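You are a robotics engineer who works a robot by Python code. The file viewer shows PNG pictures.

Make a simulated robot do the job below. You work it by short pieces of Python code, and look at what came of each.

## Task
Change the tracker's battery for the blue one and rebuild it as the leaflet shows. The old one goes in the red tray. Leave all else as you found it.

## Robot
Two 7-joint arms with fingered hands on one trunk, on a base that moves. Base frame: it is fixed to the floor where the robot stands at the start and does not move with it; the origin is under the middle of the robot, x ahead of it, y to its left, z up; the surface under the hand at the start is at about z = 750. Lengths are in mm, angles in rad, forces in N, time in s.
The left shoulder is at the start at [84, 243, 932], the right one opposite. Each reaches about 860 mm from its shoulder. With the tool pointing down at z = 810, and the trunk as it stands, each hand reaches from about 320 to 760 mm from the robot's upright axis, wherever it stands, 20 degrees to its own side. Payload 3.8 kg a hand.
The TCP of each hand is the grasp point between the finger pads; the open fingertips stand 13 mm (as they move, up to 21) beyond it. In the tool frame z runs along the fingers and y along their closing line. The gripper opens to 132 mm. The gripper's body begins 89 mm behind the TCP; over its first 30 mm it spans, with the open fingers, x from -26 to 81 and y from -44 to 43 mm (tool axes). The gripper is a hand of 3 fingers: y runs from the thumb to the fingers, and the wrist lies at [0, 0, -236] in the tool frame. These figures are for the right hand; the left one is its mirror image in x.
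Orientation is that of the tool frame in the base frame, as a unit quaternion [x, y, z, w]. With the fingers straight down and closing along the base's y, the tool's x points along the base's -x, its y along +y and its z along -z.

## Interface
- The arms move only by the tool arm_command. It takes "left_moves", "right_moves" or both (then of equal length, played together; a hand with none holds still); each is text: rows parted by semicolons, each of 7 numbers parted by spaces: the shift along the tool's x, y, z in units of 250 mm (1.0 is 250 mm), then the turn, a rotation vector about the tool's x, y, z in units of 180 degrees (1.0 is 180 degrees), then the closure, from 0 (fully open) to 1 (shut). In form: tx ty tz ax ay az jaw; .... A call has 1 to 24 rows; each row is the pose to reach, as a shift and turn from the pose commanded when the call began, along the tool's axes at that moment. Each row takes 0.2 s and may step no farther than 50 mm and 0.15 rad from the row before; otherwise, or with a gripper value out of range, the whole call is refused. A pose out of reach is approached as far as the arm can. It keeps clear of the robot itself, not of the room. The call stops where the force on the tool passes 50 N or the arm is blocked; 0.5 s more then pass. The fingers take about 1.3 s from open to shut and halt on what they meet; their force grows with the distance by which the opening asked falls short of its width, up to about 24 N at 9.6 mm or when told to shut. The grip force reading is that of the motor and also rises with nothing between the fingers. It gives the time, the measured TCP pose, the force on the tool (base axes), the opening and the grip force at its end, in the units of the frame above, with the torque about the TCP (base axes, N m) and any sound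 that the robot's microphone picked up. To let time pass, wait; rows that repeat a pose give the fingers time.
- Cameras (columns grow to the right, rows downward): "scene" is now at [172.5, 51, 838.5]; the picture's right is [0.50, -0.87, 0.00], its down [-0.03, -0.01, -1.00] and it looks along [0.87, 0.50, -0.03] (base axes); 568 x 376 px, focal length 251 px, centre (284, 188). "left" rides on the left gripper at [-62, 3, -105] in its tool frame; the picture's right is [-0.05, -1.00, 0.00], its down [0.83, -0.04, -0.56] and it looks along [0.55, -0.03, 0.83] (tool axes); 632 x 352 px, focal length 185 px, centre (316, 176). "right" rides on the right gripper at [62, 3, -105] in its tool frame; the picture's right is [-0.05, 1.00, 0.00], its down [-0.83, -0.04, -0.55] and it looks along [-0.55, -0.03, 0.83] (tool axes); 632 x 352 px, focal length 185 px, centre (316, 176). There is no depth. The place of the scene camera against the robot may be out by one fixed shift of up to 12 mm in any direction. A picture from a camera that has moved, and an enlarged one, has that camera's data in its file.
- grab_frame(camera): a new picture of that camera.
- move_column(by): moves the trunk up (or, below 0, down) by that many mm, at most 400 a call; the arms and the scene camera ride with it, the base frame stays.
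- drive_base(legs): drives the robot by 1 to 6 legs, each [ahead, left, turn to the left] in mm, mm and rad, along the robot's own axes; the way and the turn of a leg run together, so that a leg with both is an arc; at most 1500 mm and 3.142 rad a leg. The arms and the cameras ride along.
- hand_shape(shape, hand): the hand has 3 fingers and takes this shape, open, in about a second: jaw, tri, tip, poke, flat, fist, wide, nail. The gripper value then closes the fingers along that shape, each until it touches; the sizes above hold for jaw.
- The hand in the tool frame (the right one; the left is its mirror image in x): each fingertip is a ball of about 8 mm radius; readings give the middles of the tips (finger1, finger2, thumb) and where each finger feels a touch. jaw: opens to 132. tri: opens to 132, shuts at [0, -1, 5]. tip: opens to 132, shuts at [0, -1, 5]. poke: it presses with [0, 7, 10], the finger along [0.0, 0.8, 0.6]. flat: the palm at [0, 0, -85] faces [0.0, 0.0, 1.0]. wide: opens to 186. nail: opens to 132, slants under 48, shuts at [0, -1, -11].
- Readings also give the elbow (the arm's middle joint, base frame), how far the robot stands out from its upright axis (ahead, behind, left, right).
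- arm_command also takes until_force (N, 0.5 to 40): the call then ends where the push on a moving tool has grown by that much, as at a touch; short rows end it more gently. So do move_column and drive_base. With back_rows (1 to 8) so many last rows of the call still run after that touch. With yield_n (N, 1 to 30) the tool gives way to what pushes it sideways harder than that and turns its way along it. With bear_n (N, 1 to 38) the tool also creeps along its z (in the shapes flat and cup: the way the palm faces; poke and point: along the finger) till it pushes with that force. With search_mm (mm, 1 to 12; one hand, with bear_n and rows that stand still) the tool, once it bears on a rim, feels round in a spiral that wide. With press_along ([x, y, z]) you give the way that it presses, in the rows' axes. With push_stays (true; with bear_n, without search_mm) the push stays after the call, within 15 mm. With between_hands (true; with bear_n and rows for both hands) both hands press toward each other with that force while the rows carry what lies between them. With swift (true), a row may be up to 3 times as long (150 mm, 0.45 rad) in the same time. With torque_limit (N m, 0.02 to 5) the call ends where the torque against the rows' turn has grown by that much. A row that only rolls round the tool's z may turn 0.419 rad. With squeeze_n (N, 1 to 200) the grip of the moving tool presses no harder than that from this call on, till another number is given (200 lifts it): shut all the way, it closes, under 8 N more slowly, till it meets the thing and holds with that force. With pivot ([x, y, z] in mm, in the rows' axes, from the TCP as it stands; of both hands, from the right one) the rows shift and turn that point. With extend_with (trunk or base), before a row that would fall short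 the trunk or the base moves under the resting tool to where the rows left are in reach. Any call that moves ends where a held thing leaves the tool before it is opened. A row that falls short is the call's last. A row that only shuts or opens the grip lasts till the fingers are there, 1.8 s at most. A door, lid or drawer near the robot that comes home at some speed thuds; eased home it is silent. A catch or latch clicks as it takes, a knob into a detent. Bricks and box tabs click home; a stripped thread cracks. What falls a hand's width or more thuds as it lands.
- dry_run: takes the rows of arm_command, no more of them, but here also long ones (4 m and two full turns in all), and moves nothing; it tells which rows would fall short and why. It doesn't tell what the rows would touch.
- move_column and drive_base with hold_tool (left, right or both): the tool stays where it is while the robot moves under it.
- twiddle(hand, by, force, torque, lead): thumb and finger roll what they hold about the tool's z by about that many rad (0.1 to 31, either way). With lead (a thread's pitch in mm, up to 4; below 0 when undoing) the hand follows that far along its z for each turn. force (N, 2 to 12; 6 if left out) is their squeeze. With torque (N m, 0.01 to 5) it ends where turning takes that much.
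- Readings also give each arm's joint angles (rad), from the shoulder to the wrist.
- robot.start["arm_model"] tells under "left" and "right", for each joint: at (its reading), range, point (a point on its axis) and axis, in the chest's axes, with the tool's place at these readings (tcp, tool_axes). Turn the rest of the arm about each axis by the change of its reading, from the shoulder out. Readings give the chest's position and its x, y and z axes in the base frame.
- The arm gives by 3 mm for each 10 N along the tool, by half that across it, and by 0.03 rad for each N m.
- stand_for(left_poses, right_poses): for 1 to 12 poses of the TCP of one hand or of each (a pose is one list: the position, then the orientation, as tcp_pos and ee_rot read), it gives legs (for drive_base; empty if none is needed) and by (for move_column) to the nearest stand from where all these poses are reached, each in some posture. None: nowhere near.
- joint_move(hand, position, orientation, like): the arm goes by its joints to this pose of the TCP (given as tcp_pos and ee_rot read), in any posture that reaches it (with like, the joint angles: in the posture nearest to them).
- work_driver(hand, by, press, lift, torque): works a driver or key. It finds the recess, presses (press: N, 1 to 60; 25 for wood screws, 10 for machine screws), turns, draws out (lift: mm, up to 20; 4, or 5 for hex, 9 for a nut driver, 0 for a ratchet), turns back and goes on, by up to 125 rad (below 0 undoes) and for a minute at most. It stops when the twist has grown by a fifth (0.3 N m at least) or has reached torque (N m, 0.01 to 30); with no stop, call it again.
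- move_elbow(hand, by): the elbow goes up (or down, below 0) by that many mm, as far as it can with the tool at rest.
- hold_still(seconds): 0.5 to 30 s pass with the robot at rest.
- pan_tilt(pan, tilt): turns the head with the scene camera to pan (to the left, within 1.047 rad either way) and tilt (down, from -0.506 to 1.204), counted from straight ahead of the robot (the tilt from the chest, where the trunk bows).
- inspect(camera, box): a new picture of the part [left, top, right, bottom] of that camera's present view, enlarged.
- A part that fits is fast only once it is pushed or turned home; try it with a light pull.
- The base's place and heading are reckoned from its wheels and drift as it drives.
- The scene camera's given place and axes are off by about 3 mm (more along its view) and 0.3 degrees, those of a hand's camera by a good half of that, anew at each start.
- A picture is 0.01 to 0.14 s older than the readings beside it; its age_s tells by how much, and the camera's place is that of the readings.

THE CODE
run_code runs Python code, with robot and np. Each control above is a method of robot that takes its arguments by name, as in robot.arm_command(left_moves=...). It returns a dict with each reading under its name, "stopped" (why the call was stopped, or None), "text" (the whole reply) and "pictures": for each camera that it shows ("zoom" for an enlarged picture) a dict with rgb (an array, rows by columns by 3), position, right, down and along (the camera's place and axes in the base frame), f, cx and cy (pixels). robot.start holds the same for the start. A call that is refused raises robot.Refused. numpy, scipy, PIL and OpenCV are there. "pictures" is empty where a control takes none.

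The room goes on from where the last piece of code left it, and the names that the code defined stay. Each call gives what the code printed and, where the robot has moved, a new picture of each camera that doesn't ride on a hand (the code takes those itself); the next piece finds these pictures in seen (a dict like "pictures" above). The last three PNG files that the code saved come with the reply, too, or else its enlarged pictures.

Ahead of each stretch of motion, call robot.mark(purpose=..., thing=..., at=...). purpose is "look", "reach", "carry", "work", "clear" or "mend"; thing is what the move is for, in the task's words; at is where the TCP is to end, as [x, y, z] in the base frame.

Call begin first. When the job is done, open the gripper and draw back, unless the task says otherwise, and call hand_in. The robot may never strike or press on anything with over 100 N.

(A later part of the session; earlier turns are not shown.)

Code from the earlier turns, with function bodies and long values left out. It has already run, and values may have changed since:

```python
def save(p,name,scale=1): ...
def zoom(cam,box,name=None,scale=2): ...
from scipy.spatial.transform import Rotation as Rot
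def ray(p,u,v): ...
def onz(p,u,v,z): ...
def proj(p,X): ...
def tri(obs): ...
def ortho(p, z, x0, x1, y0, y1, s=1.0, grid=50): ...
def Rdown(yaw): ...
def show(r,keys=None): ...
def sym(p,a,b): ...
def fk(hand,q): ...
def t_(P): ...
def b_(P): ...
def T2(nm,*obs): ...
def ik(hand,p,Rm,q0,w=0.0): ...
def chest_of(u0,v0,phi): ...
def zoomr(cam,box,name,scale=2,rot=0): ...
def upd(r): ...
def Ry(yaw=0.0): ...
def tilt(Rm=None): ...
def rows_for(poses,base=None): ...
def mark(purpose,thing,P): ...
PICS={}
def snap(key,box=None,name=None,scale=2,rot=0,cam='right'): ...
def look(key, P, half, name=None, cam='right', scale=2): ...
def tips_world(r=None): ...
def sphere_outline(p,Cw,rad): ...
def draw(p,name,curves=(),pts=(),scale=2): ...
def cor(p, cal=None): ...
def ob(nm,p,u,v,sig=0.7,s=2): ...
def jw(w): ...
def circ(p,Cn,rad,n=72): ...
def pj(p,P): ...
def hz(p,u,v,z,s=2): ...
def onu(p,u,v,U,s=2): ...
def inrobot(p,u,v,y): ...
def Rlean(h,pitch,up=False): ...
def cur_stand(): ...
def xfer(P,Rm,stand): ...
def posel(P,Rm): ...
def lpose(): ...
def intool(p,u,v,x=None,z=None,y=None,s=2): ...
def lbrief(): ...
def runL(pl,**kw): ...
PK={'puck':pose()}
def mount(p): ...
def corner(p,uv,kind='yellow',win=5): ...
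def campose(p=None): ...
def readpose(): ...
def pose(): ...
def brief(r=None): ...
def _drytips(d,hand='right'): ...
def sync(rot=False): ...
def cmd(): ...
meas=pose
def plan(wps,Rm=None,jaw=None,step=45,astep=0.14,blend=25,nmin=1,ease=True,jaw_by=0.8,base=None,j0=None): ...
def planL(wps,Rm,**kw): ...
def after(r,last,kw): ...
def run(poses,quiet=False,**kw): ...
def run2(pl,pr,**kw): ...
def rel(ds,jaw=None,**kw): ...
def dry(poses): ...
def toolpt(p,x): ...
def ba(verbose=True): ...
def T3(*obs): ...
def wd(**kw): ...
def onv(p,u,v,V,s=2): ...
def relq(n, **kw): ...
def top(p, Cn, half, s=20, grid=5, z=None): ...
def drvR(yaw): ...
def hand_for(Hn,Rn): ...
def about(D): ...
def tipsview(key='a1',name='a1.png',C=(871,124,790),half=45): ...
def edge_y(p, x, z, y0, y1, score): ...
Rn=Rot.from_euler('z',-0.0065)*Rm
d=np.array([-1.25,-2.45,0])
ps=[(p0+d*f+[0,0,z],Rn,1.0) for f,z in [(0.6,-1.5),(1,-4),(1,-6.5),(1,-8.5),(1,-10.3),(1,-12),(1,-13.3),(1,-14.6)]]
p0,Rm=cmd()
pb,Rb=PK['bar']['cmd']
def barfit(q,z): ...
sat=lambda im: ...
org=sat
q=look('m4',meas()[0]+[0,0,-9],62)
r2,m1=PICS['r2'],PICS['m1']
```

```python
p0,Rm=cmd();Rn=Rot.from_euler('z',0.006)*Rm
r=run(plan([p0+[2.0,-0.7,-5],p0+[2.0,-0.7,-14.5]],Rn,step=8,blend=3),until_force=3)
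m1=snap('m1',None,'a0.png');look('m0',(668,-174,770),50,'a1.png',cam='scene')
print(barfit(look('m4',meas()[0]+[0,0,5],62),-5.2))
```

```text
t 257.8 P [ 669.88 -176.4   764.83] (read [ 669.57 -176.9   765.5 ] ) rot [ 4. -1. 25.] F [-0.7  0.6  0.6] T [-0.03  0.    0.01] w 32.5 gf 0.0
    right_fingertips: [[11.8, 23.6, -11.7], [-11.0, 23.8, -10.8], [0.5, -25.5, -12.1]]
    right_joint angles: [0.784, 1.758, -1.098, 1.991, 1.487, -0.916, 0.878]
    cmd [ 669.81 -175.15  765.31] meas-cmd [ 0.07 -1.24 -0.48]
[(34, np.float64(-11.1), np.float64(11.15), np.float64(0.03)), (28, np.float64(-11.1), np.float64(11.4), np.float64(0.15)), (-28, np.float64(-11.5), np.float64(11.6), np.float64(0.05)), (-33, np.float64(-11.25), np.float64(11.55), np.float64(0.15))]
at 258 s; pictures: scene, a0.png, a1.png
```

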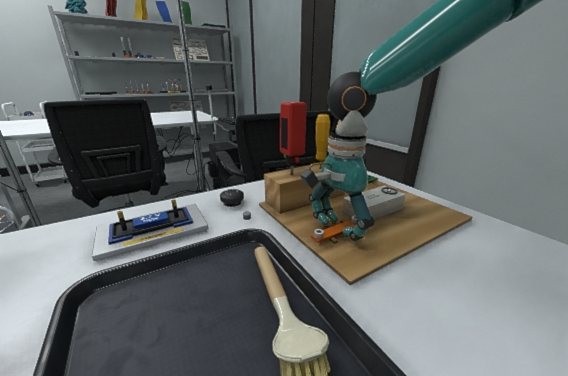

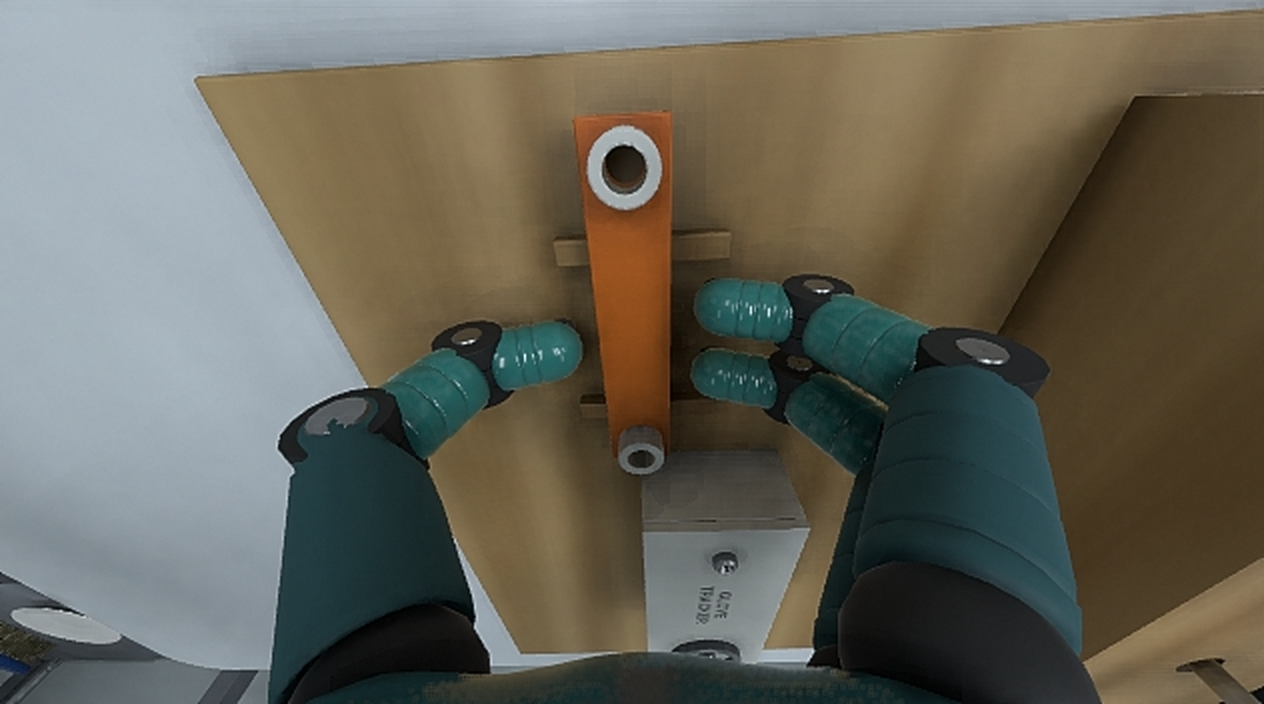

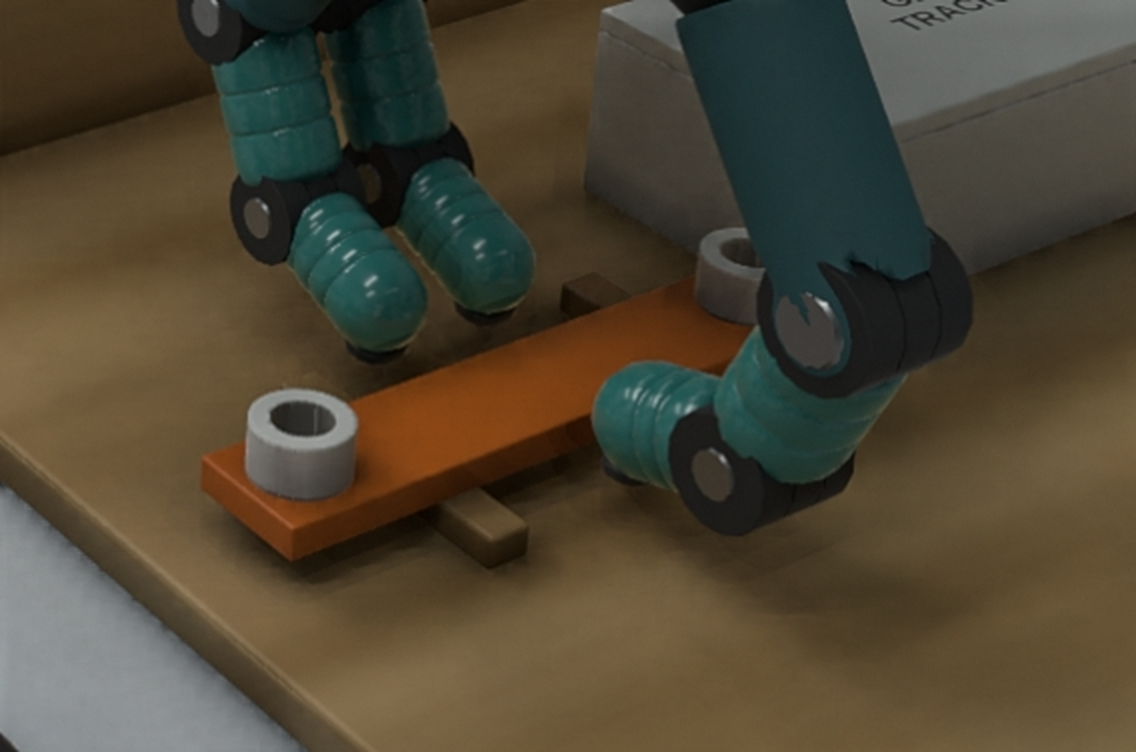

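```python
r=rel([(0,0,0)],jaw=1.0,squeeze_n=5)
mark('carry','orange bar with the spacers',(871,124,780))
r=rel([(0,0,2),(0,0,6),(0,0,11),(0,0,14)])
P=meas()[0]
look('r4a',P+[0,45,8],20,'a0.png');look('r4b',P+[0,-46,8],20,'a2.png');look('m0',(668,-174,780),50,'a1.png',cam='scene');snap('r4',None)
```

```text
t 259.1 P [ 670.05 -176.17  765.28] (read [ 669.77 -176.66  765.9 ] ) rot [ 4. -2. 25.] F [ 0.6 -0.6  1.5] T [-0.02 -0.02  0.  ] w 15.0 gf 5.0
    right_mean force: [0.08, -0.01, 0.72]
    right_fingertips: [[12.4, 13.7, -11.9], [-12.7, 14.1, -11.4], [0.5, -19.2, -11.8]]
    right_touch: [[11.7, 9.4, -4.2], [-10.6, 8.7, -4.1], [-0.2, -13.0, -3.9]]
    right_joint angles: [0.785, 1.759, -1.098, 1.991, 1.487, -0.916, 0.878]
    cmd [ 669.81 -175.15  765.31] meas-cmd [ 0.24 -1.02 -0.04]
t 260.2 P [ 670.33 -174.91  779.78] (read [ 670.49 -175.32  779.6 ] ) rot [ 4. -1. 25.] F [ 0.7 -0.5 -0.4] T [ 0.02  0.02 -0.02] w 13.8 gf 4.8
    right_fingertips: [[12.4, 14.2, -10.0], [-12.2, 14.2, -9.7], [0.5, -19.2, -11.8]]
    right_touch: [[11.9, 8.9, -4.0], [-12.2, 8.8, -3.8], [-0.3, -13.5, -2.3]]
    right_joint angles: [0.798, 1.787, -1.082, 2.009, 1.517, -0.934, 0.867]
    cmd [ 669.81 -175.15  779.31] meas-cmd [0.52 0.25 0.47]
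at 260 s; pictures: scene, a0.png, a2.png, a1.png
```

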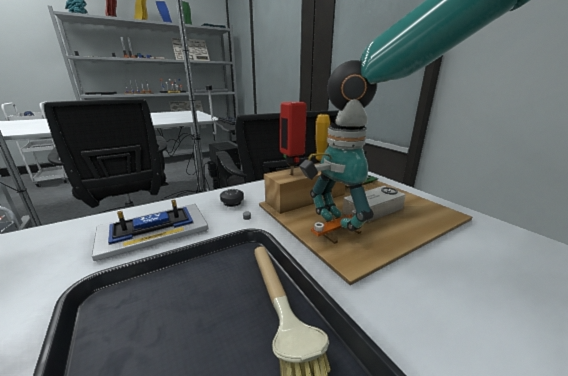

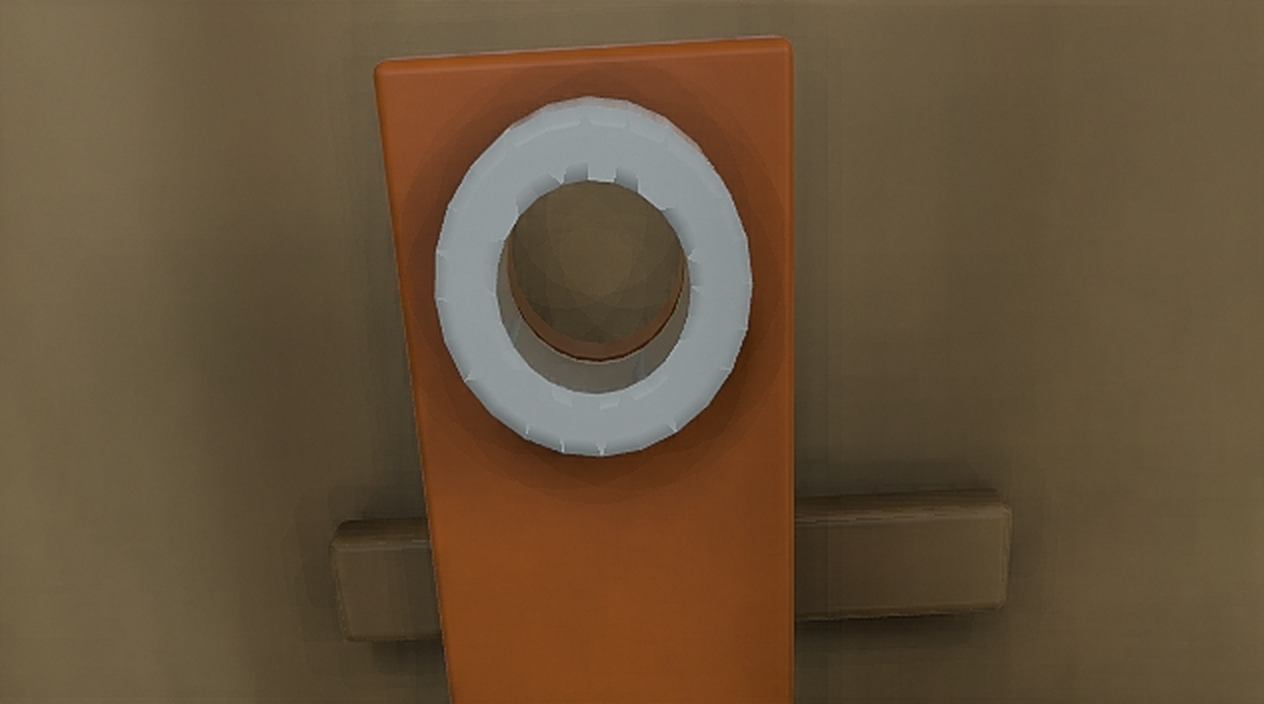

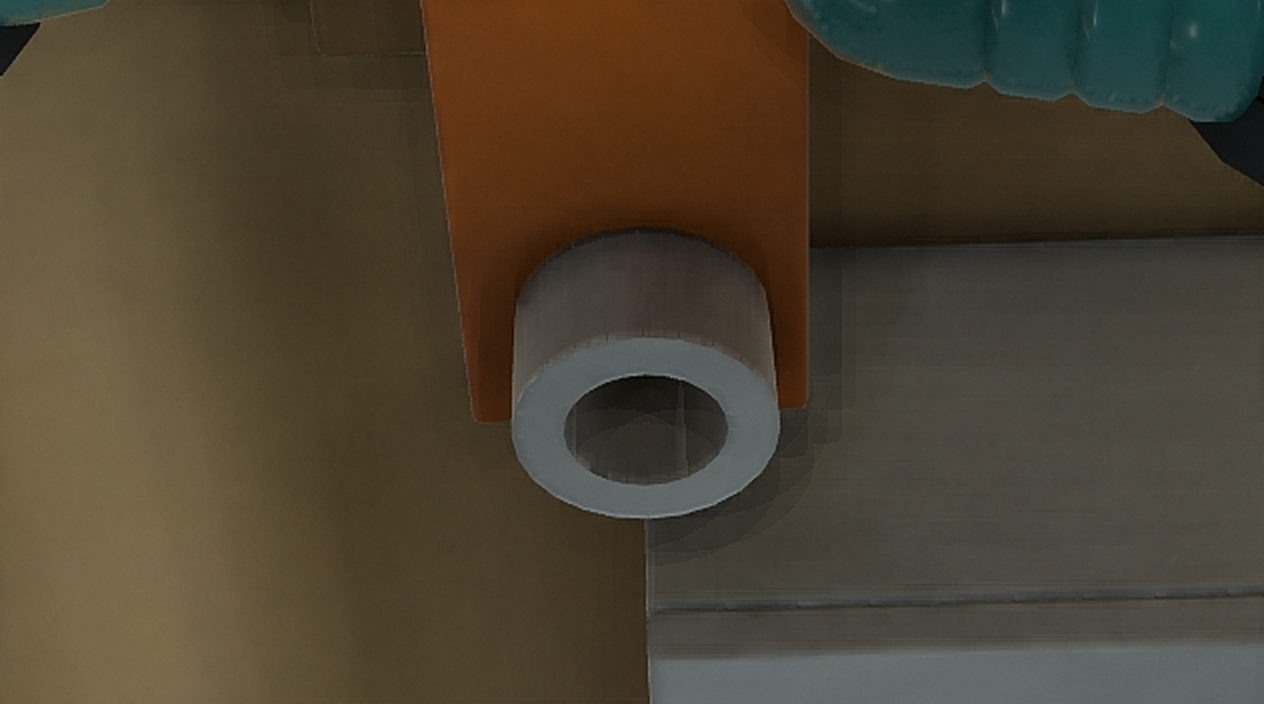

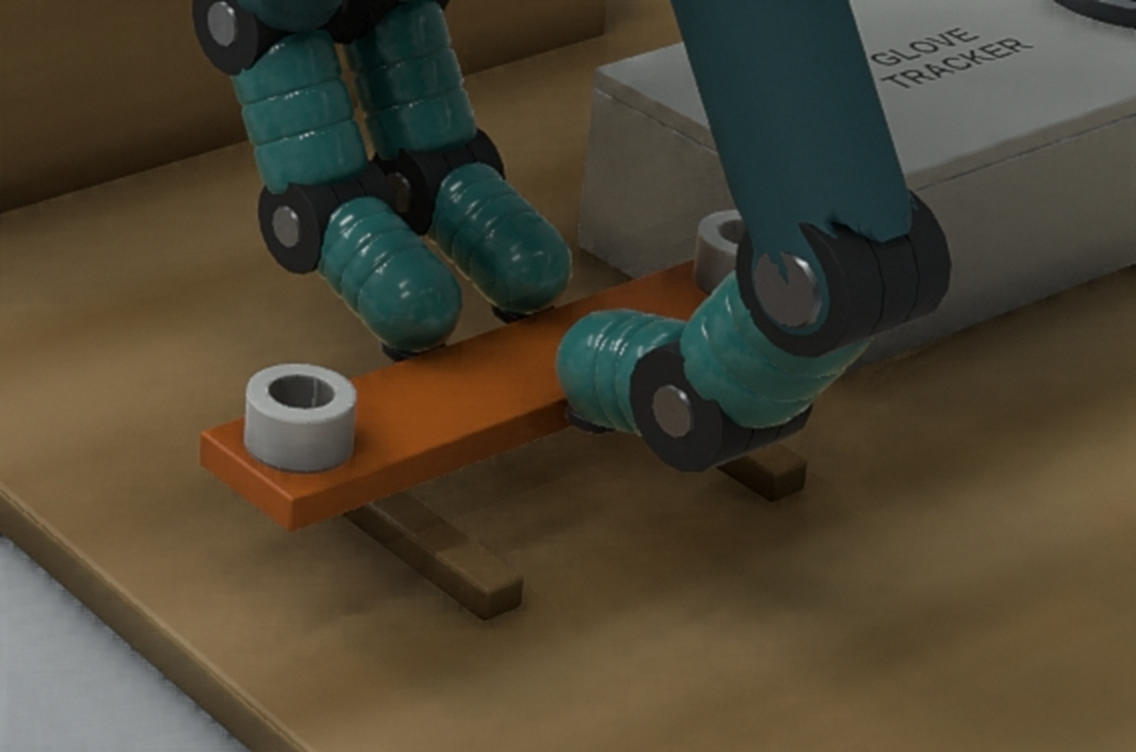

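```python
p0,_=cmd()
r=run(plan([p0+[0,4,22],(720,-40,824),(873,122.5,826),(873.2,123.2,811)],Ry(0.009),blend=30,step=26))
look('m0',(871,124,800),45,'a1.png',cam='scene');look('m2',(870,168,818),20,'a0.png');look('m3',(871,80,812),20,'a2.png');snap('m1',None)
```

```text
t 264.3 P [874.33 123.84 809.47] (read [873.94 124.33 809.1 ] ) rot [-1. -1.  7.] F [-0.4  0.3 -0.8] T [-0.01 -0.02  0.03] w 13.2 gf 5.1
    right_fingertips: [[12.0, 14.4, -10.9], [-12.2, 14.2, -9.7], [-0.1, -19.0, -10.8]]
    right_touch: [[10.5, 9.3, -3.2], [-11.2, 8.4, -2.9], [-0.1, -13.1, -4.0]]
    right_joint angles: [1.489, 0.744, -1.107, 0.873, 1.389, -1.459, 0.789]
    cmd [873.2 123.2 811. ] meas-cmd [ 1.13  0.64 -1.53]
at 264 s; pictures: scene, a1.png, a0.png, a2.png
```

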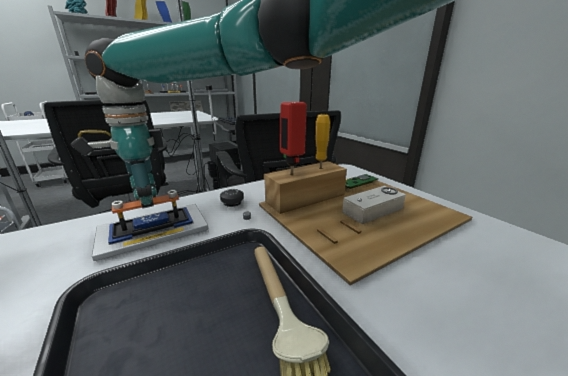

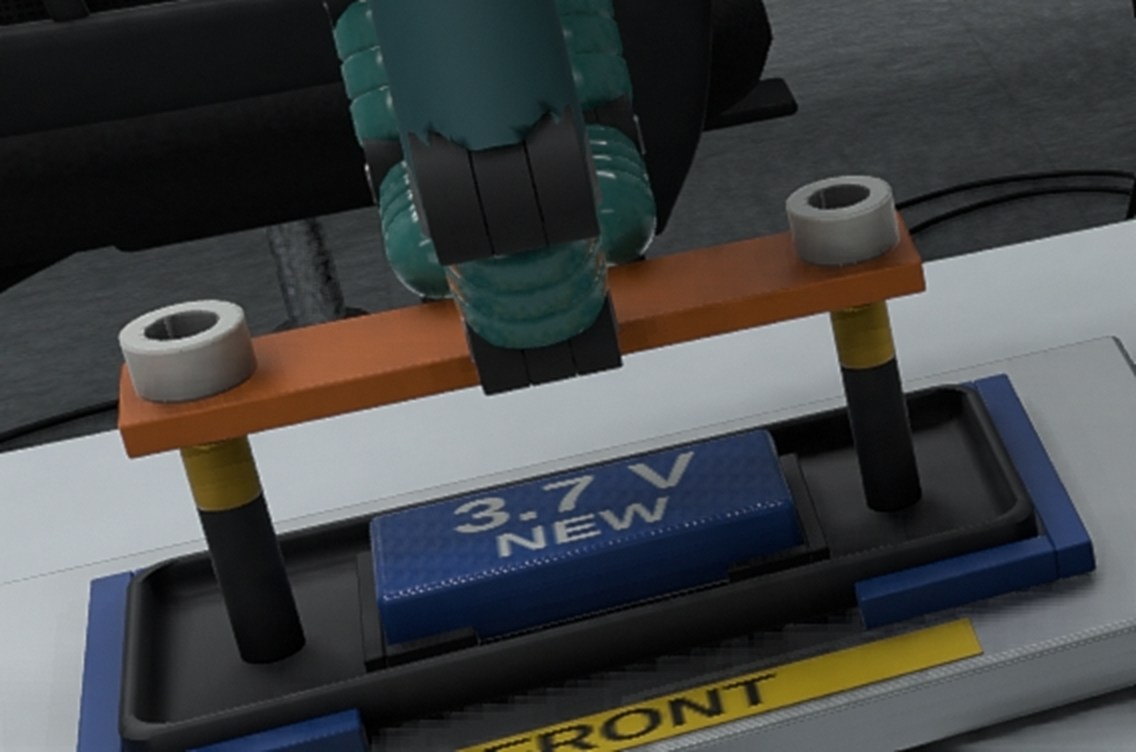

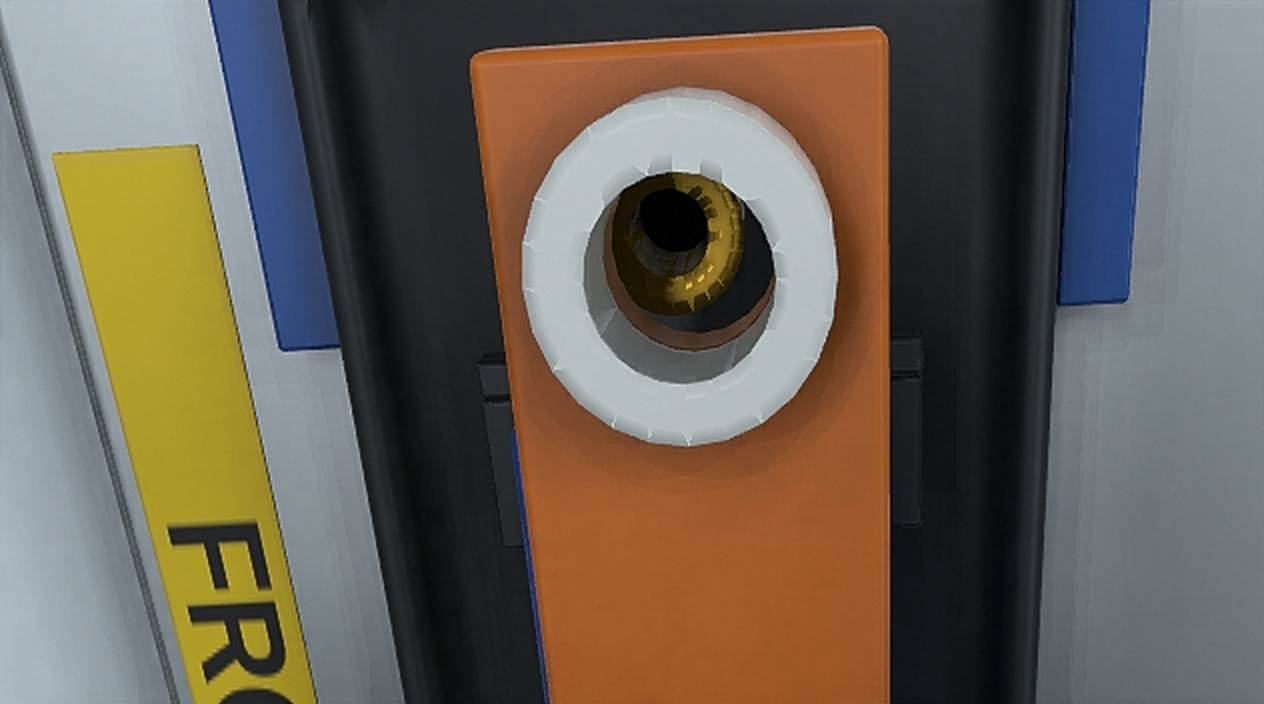

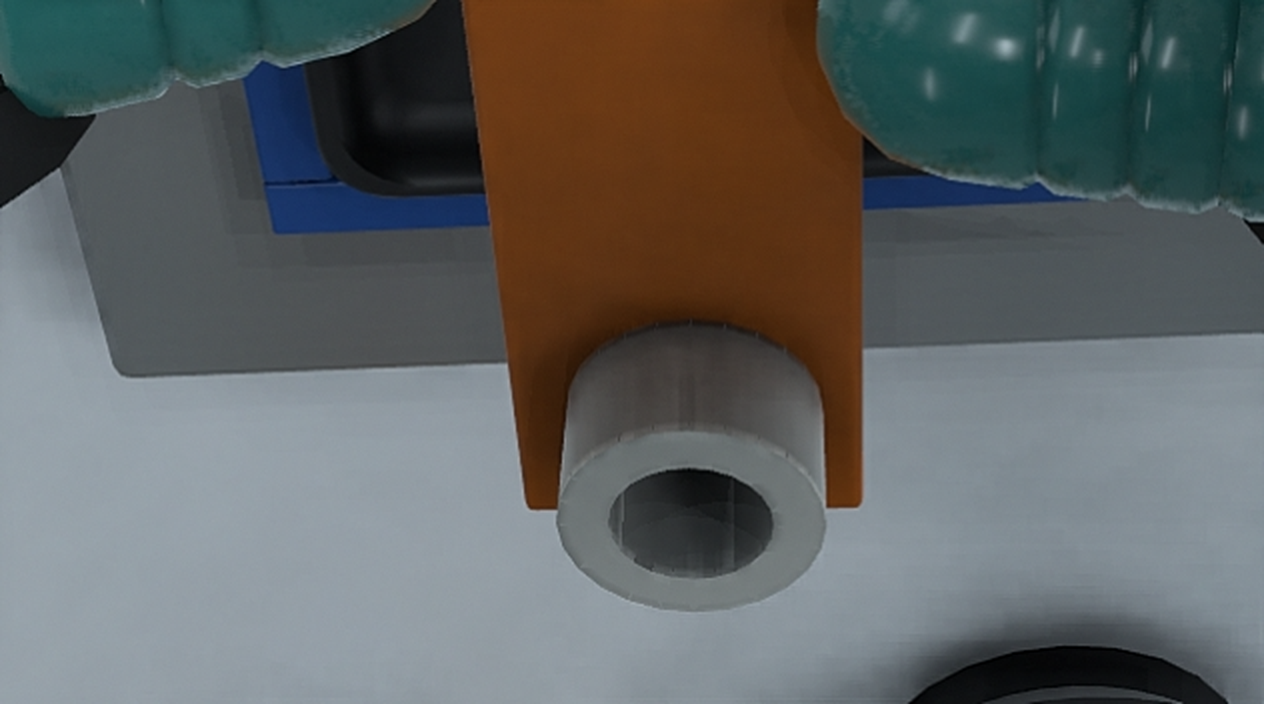

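```python
s,a,b,o=PICS['m0'],PICS['m2'],PICS['m3'],PICS['ob1']
Qb={k:T3((s,*p1),(pp,*p2)) for k,p1,pp,p2 in [('FL',(119,427),a,(471,55)),('BL',(123,364),a,(888,29)),('FR',(921,263),b,(526,510)),('BR',(900,211),b,(862,506)),('spL',(181,325),a,(680,276)),('spR',(840,196),b,(691,522))]}
for k,v in Qb.items(): print(k,v[0].round(2),v[1])
print('ob1: posts',hz(o,613,8,806.3).round(2),hz(o,657,659,806.3).round(2),'brFR',hz(o,490,603,769.6).round(2),'brFLend',hz(o,371,58,769.6).round(2),'brBLend',hz(o,892,30,769.6).round(2))
print('now: brFR',hz(b,274,233,769.6).round(2),'brFLend',hz(a,280,350,769.6).round(2),'brBLend',hz(a,1129,302,769.6).round(2))
print('postL edges now',hz(a,745,230,806.0).round(2),hz(a,681,314,806.0).round(2))
print('scene posts',onu(s,221,470,871.2).round(2),onu(s,862.5,335,872.2).round(2))
zb=np.mean([Qb[k][0][2] for k in['FL','BL','FR','BR']])
print('bar hole bottom arc',hz(a,692,333,zb-5).round(2),hz(a,611,245,zb-5).round(2))
print('scene bar bottom',onu(s,130,457,Qb['FL'][0][0]).round(2),onu(s,925,291,Qb['FR'][0][0]).round(2))
```

```text
FL [861.08 180.5  814.12] [0.27, 0.27]
BL [883.07 180.71 814.85] [0.22, 0.22]
FR [862.13  68.26 814.81] [0.39, 0.39]
BR [884.14  68.17 815.47] [0.22, 0.22]
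spL [871.84 170.81 823.97] [0.27, 0.27]
spR [873.2   77.83 824.55] [0.18, 0.18]
ob1: posts [870.41 170.08 806.3 ] [871.38  77.35 806.3 ] brFR [836.62  51.62 769.6 ] brFLend [835.47 158.91 769.6 ] brBLend [906.52 159.44 769.6 ]
now: brFR [836.91  51.52 769.6 ] brFLend [835.71 158.78 769.6 ] brBLend [906.67 159.51 769.6 ]
postL edges now [875.23 170.41 806.  ] [871.06 165.92 806.  ]
scene posts [871.2  171.16 799.35] [872.2   78.51 799.3 ]
bar hole bottom arc [871.81 165.45 809.81] [867.37 170.39 809.81]
scene bar bottom [861.08 180.52 809.  ] [862.13  68.65 809.38]
at 264 s; pictures: none, as the robot has not moved
```

```python
p0,Rm=cmd();Rn=Rot.from_euler('y',0.028)*Rm;d=np.array([-1.5,-0.1,0])
r=run([(p0+d*0.7+[0,0,-0.2],Rot.from_euler('y',0.018)*Rm,1.0),(p0+d+[0,0,-0.9],Rn,1.0),(p0+d+[0,0,-1.4],Rn,1.0)],quiet=True)
look('m0',(871,124,800),45,'a1.png',cam='scene');look('m2',(870,168,818),20,'a0.png');look('m3',(871,80,812),20,'a2.png');brief()
```

```text
t 265.1 P [872.81 122.34 809.59] (read [872.9  122.69 809.8 ] ) rot [ 5. 23.  7.] F [-0.2 -0.2 -0.5] T [-0.04 -0.01 -0.03] w 13.2 gf 4.9
    right_fingertips: [[12.0, 14.4, -10.9], [-12.2, 14.2, -9.7], [-0.1, -19.0, -10.8]]
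    right_touch: [[11.0, 9.4, -3.5], [-12.2, 8.9, -3.5], [0.1, -12.5, -2.8]]
    right_joint angles: [1.491, 0.731, -1.101, 0.836, 1.405, -1.471, 0.759]
at 265 s; pictures: scene, a1.png, a0.png, a2.png
```

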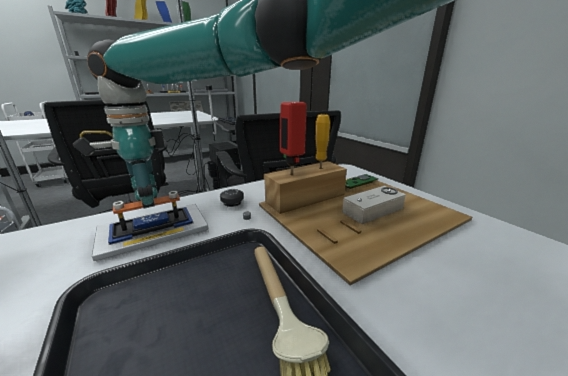

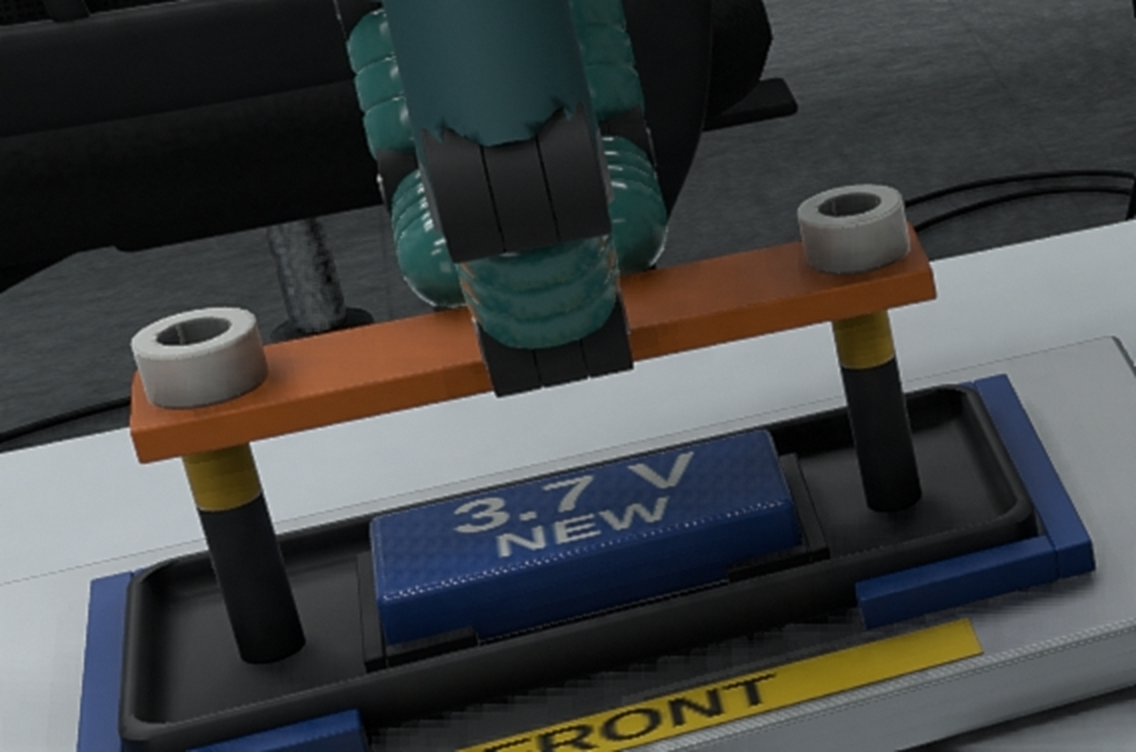

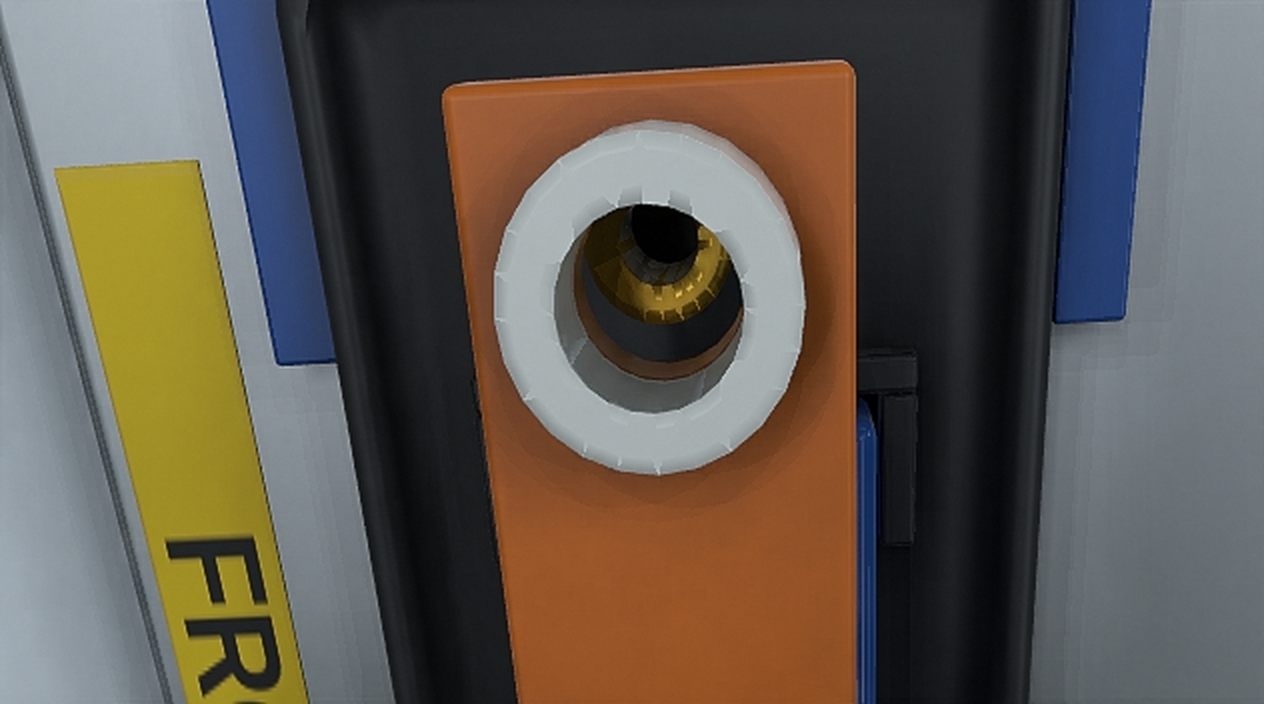

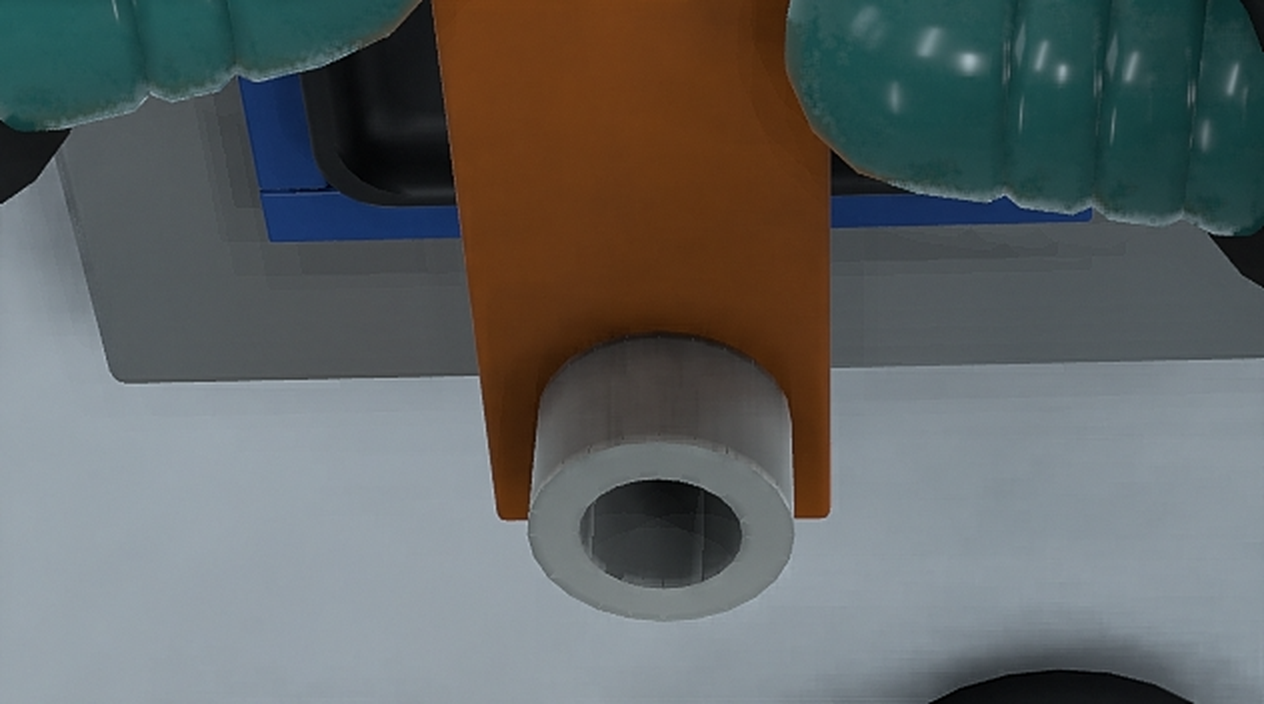

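```python
s,a,b=PICS['m0'],PICS['m2'],PICS['m3']
Qb={k:T3((s,*p1),(pp,*p2)) for k,p1,pp,p2 in [('FL',(131,432),a,(442,89)),('BL',(135,372),a,(854,62)),('FR',(931,269),b,(497,520)),('BR',(910,222),b,(830,518)),('spL',(193,332),a,(650,307)),('spR',(850,204),b,(661,533))]}
for k,v in Qb.items(): print(k,v[0].round(2),v[1])
print('now: brFR',hz(b,269,241,769.6).round(2),'brFLend',hz(a,277,365,769.6).round(2),'brBLend',hz(a,1126,319,769.6).round(2))
print('postL edges now',hz(a,662,324,806.0).round(2),hz(a,727,255,806.0).round(2))
print('scene posts',onu(s,221,470,870.8).round(2),onu(s,862.5,335,871.8).round(2))
zb=np.mean([Qb[k][0][2] for k in['FL','BL','FR','BR']])
print('bar hole bottom arc',hz(a,662,361,zb-5).round(2),hz(a,582,275,zb-5).round(2))
print('scene bar bottom',onu(s,141,462,Qb['FL'][0][0]).round(2),onu(s,935,297,Qb['FR'][0][0]).round(2))
```

```text
FL [859.   178.98 813.83] [0.19, 0.19]
BL [881.12 179.27 813.95] [0.14, 0.14]
FR [860.27  66.95 814.24] [0.46, 0.46]
BR [882.24  66.8  814.17] [0.54, 0.54]
spL [870.1  169.29 823.18] [0.29, 0.29]
spR [871.54  76.44 823.66] [0.41, 0.41]
now: brFR [835.98  50.93 769.6 ] brFLend [834.72 158.6  769.6 ] brBLend [906.1  159.49 769.6 ]
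postL edges now [869.73 165.72 806.  ] [873.92 169.4  806.  ]
scene posts [870.8  171.03 799.51] [871.8   78.45 799.46]
bar hole bottom arc [869.78 164.1  809.05] [865.29 169.   809.05]
scene bar bottom [859.   179.03 808.76] [860.27  67.38 808.76]
at 265 s; pictures: none, as the robot has not moved
```

```python
r=rel([(-0.4,1.1,-0.3),(-0.4,1.1,-1.2),(-0.4,1.1,-2.4),(-0.4,1.1,-3.6),(-0.4,1.1,-5.0),(-0.4,1.1,-6.0)],until_force=1.5)
look('m0',(871,124,800),45,'a1.png',cam='scene');look('m2',(870,168,815),20,'a0.png');look('m3',(871,80,808),20,'a2.png')
```

```text
t 266.7 P [872.45 123.53 807.3 ] (read [871.38 123.48 807.1 ] ) rot [ 4. 23.  7.] F [ 0.3 -0.1 -0.9] T [-0.01 -0.01 -0.05] w 13.2 gf 5.4
    right_fingertips: [[12.0, 14.4, -10.9], [-11.6, 13.9, -11.1], [-0.1, -19.0, -10.8]]
    right_touch: [[13.8, 9.3, -3.5], [-11.9, 9.1, -3.4], [0.0, -12.3, -1.5]]
    right_joint angles: [1.487, 0.728, -1.101, 0.838, 1.401, -1.468, 0.764]
    stopped in row 5 (right hand): the force on the tool changed by as much as was asked; the commanded pose now lies on the row's line, as far along as the tool got
    cmd [871.26 123.76 807.37] meas-cmd [ 1.19 -0.23 -0.07]
at 267 s; pictures: scene, a1.png, a0.png, a2.png
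```

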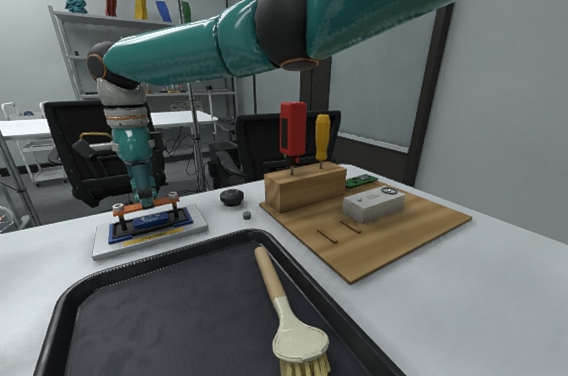

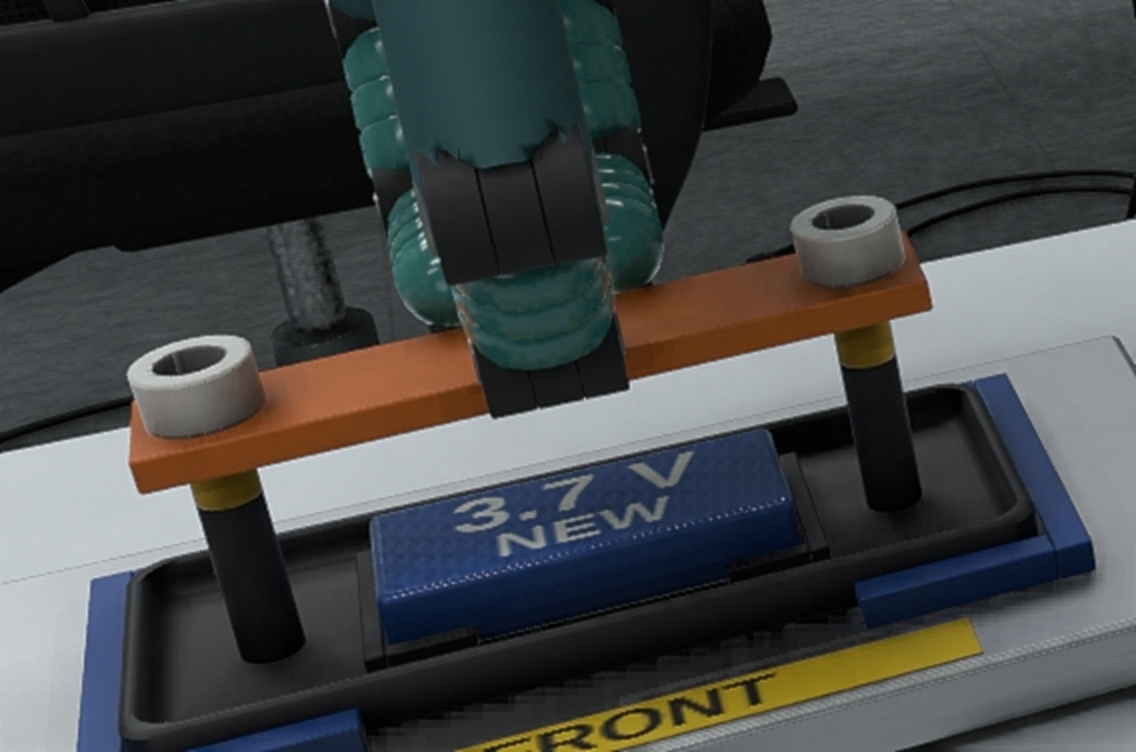

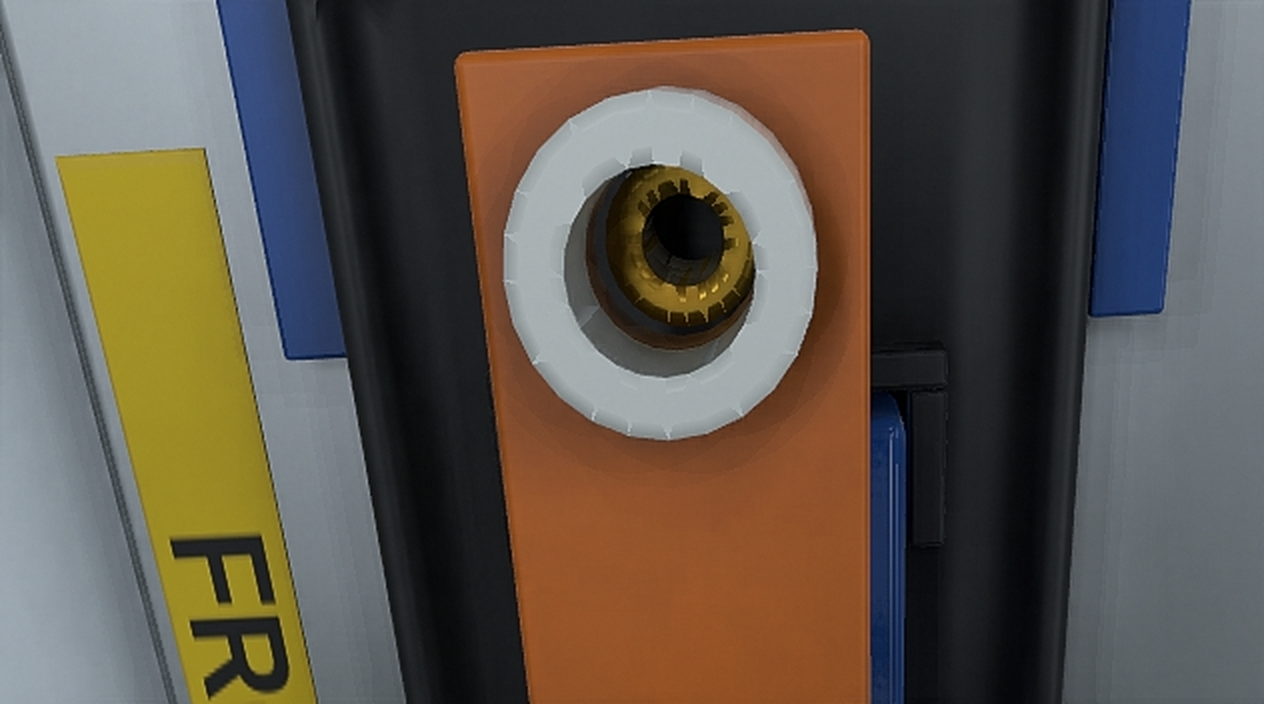

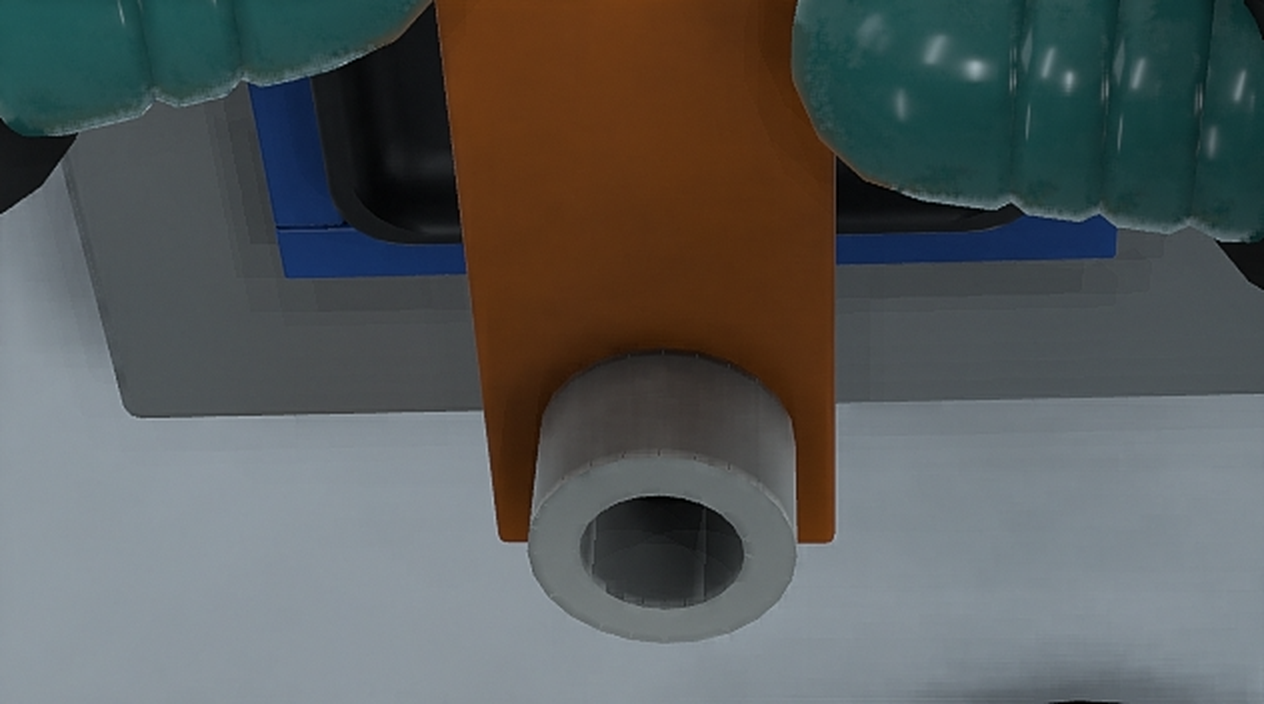

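```python
s,a,b=PICS['m0'],PICS['m2'],PICS['m3']
Qb={k:T3((s,*p1),(pp,*p2)) for k,p1,pp,p2 in [('FL',(130,464),a,(454,55)),('BL',(133,402),a,(870,31)),('FR',(926,283),b,(499,542)),('BR',(904,231),b,(835,544)),('spL',(189,361),a,(660,271)),('spR',(845,215),b,(662,551))]}
for k,v in Qb.items(): print(k,v[0].round(2),v[1])
print('now: brFR',hz(b,286,278,769.6).round(2),'brBR',hz(b,1116,256,769.6).round(2),'brFLend',hz(a,286,360,769.6).round(2),'brBLend',hz(a,1163,312,769.6).round(2))
o=PICS['ob1'];print('ob1 brBR',hz(o,836,590,769.6).round(2))
print('postL',hz(a,683,243,806.3).round(2),'front edge',hz(a,606,245,805.8).round(2),hz(a,684,328,805.8).round(2))
print('scene posts',onu(s,227,500,870.8).round(2),onu(s,865,345,871.8).round(2))
print('scene bar bottom',onu(s,141,493,Qb['FL'][0][0]).round(2),onu(s,931,310,Qb['FR'][0][0]).round(2))
```

```text
FL [859.72 180.42 808.37] [0.0, 0.0]
BL [882.34 180.7  808.48] [0.11, 0.11]
FR [860.51  67.63 812.2 ] [1.03, 1.03]
BR [882.74  67.61 812.79] [0.98, 0.98]
spL [870.85 170.84 818.23] [0.23, 0.23]
spR [871.89  77.27 821.81] [0.61, 0.61]
now: brFR [837.79  50.59 769.6 ] brBR [909.57  51.42 769.6 ] brFLend [836.52 158.92 769.6 ] brBLend [908.23 159.78 769.6 ]
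ob1 brBR [907.62  52.18 769.6 ]
postL [871.59 170.51 806.3 ] front edge [867.01 170.53 805.8 ] [871.36 165.84 805.8 ]
scene posts [870.8  171.26 794.22] [871.8   78.27 797.44]
scene bar bottom [859.72 180.14 803.38] [860.51  68.23 806.37]
at 267 s; pictures: none, as the robot has not moved
```

```python
p0,Rm=cmd();Rn=Rot.from_euler('z',0.005)*Rm;d=np.array([0.75,0.15,0])
r=run([(p0+d+[0,0,z],Rn,1.0) for z in [0.3,0.2,-0.8,-2,-3.2]],until_force=1.8)
look('m0',(871,124,800),45,'a1.png',cam='scene');look('m2',(870,168,812),20,'a0.png');look('m3',(871,80,806),20,'a2.png')
```

```text
t 268.2 P [872.09 124.22 804.3 ] (read [871.34 124.78 804.3 ] ) rot [-5. 25. 14.] F [ 1.4  0.1 -0.4] T [-0.    0.04 -0.03] w 13.2 gf 4.5
    right_fingertips: [[12.0, 14.4, -10.9], [-11.6, 13.9, -11.1], [-0.1, -19.0, -10.8]]
    right_touch: [[13.3, 9.4, -3.1], [-11.8, 8.8, -3.6], [-0.8, -12.5, -1.9]]
    right_joint angles: [1.489, 0.716, -1.103, 0.815, 1.398, -1.47, 0.747]
    cmd [872.01 123.91 804.17] meas-cmd [0.08 0.31 0.13]
at 268 s; pictures: scene, a1.png, a0.png, a2.png
```

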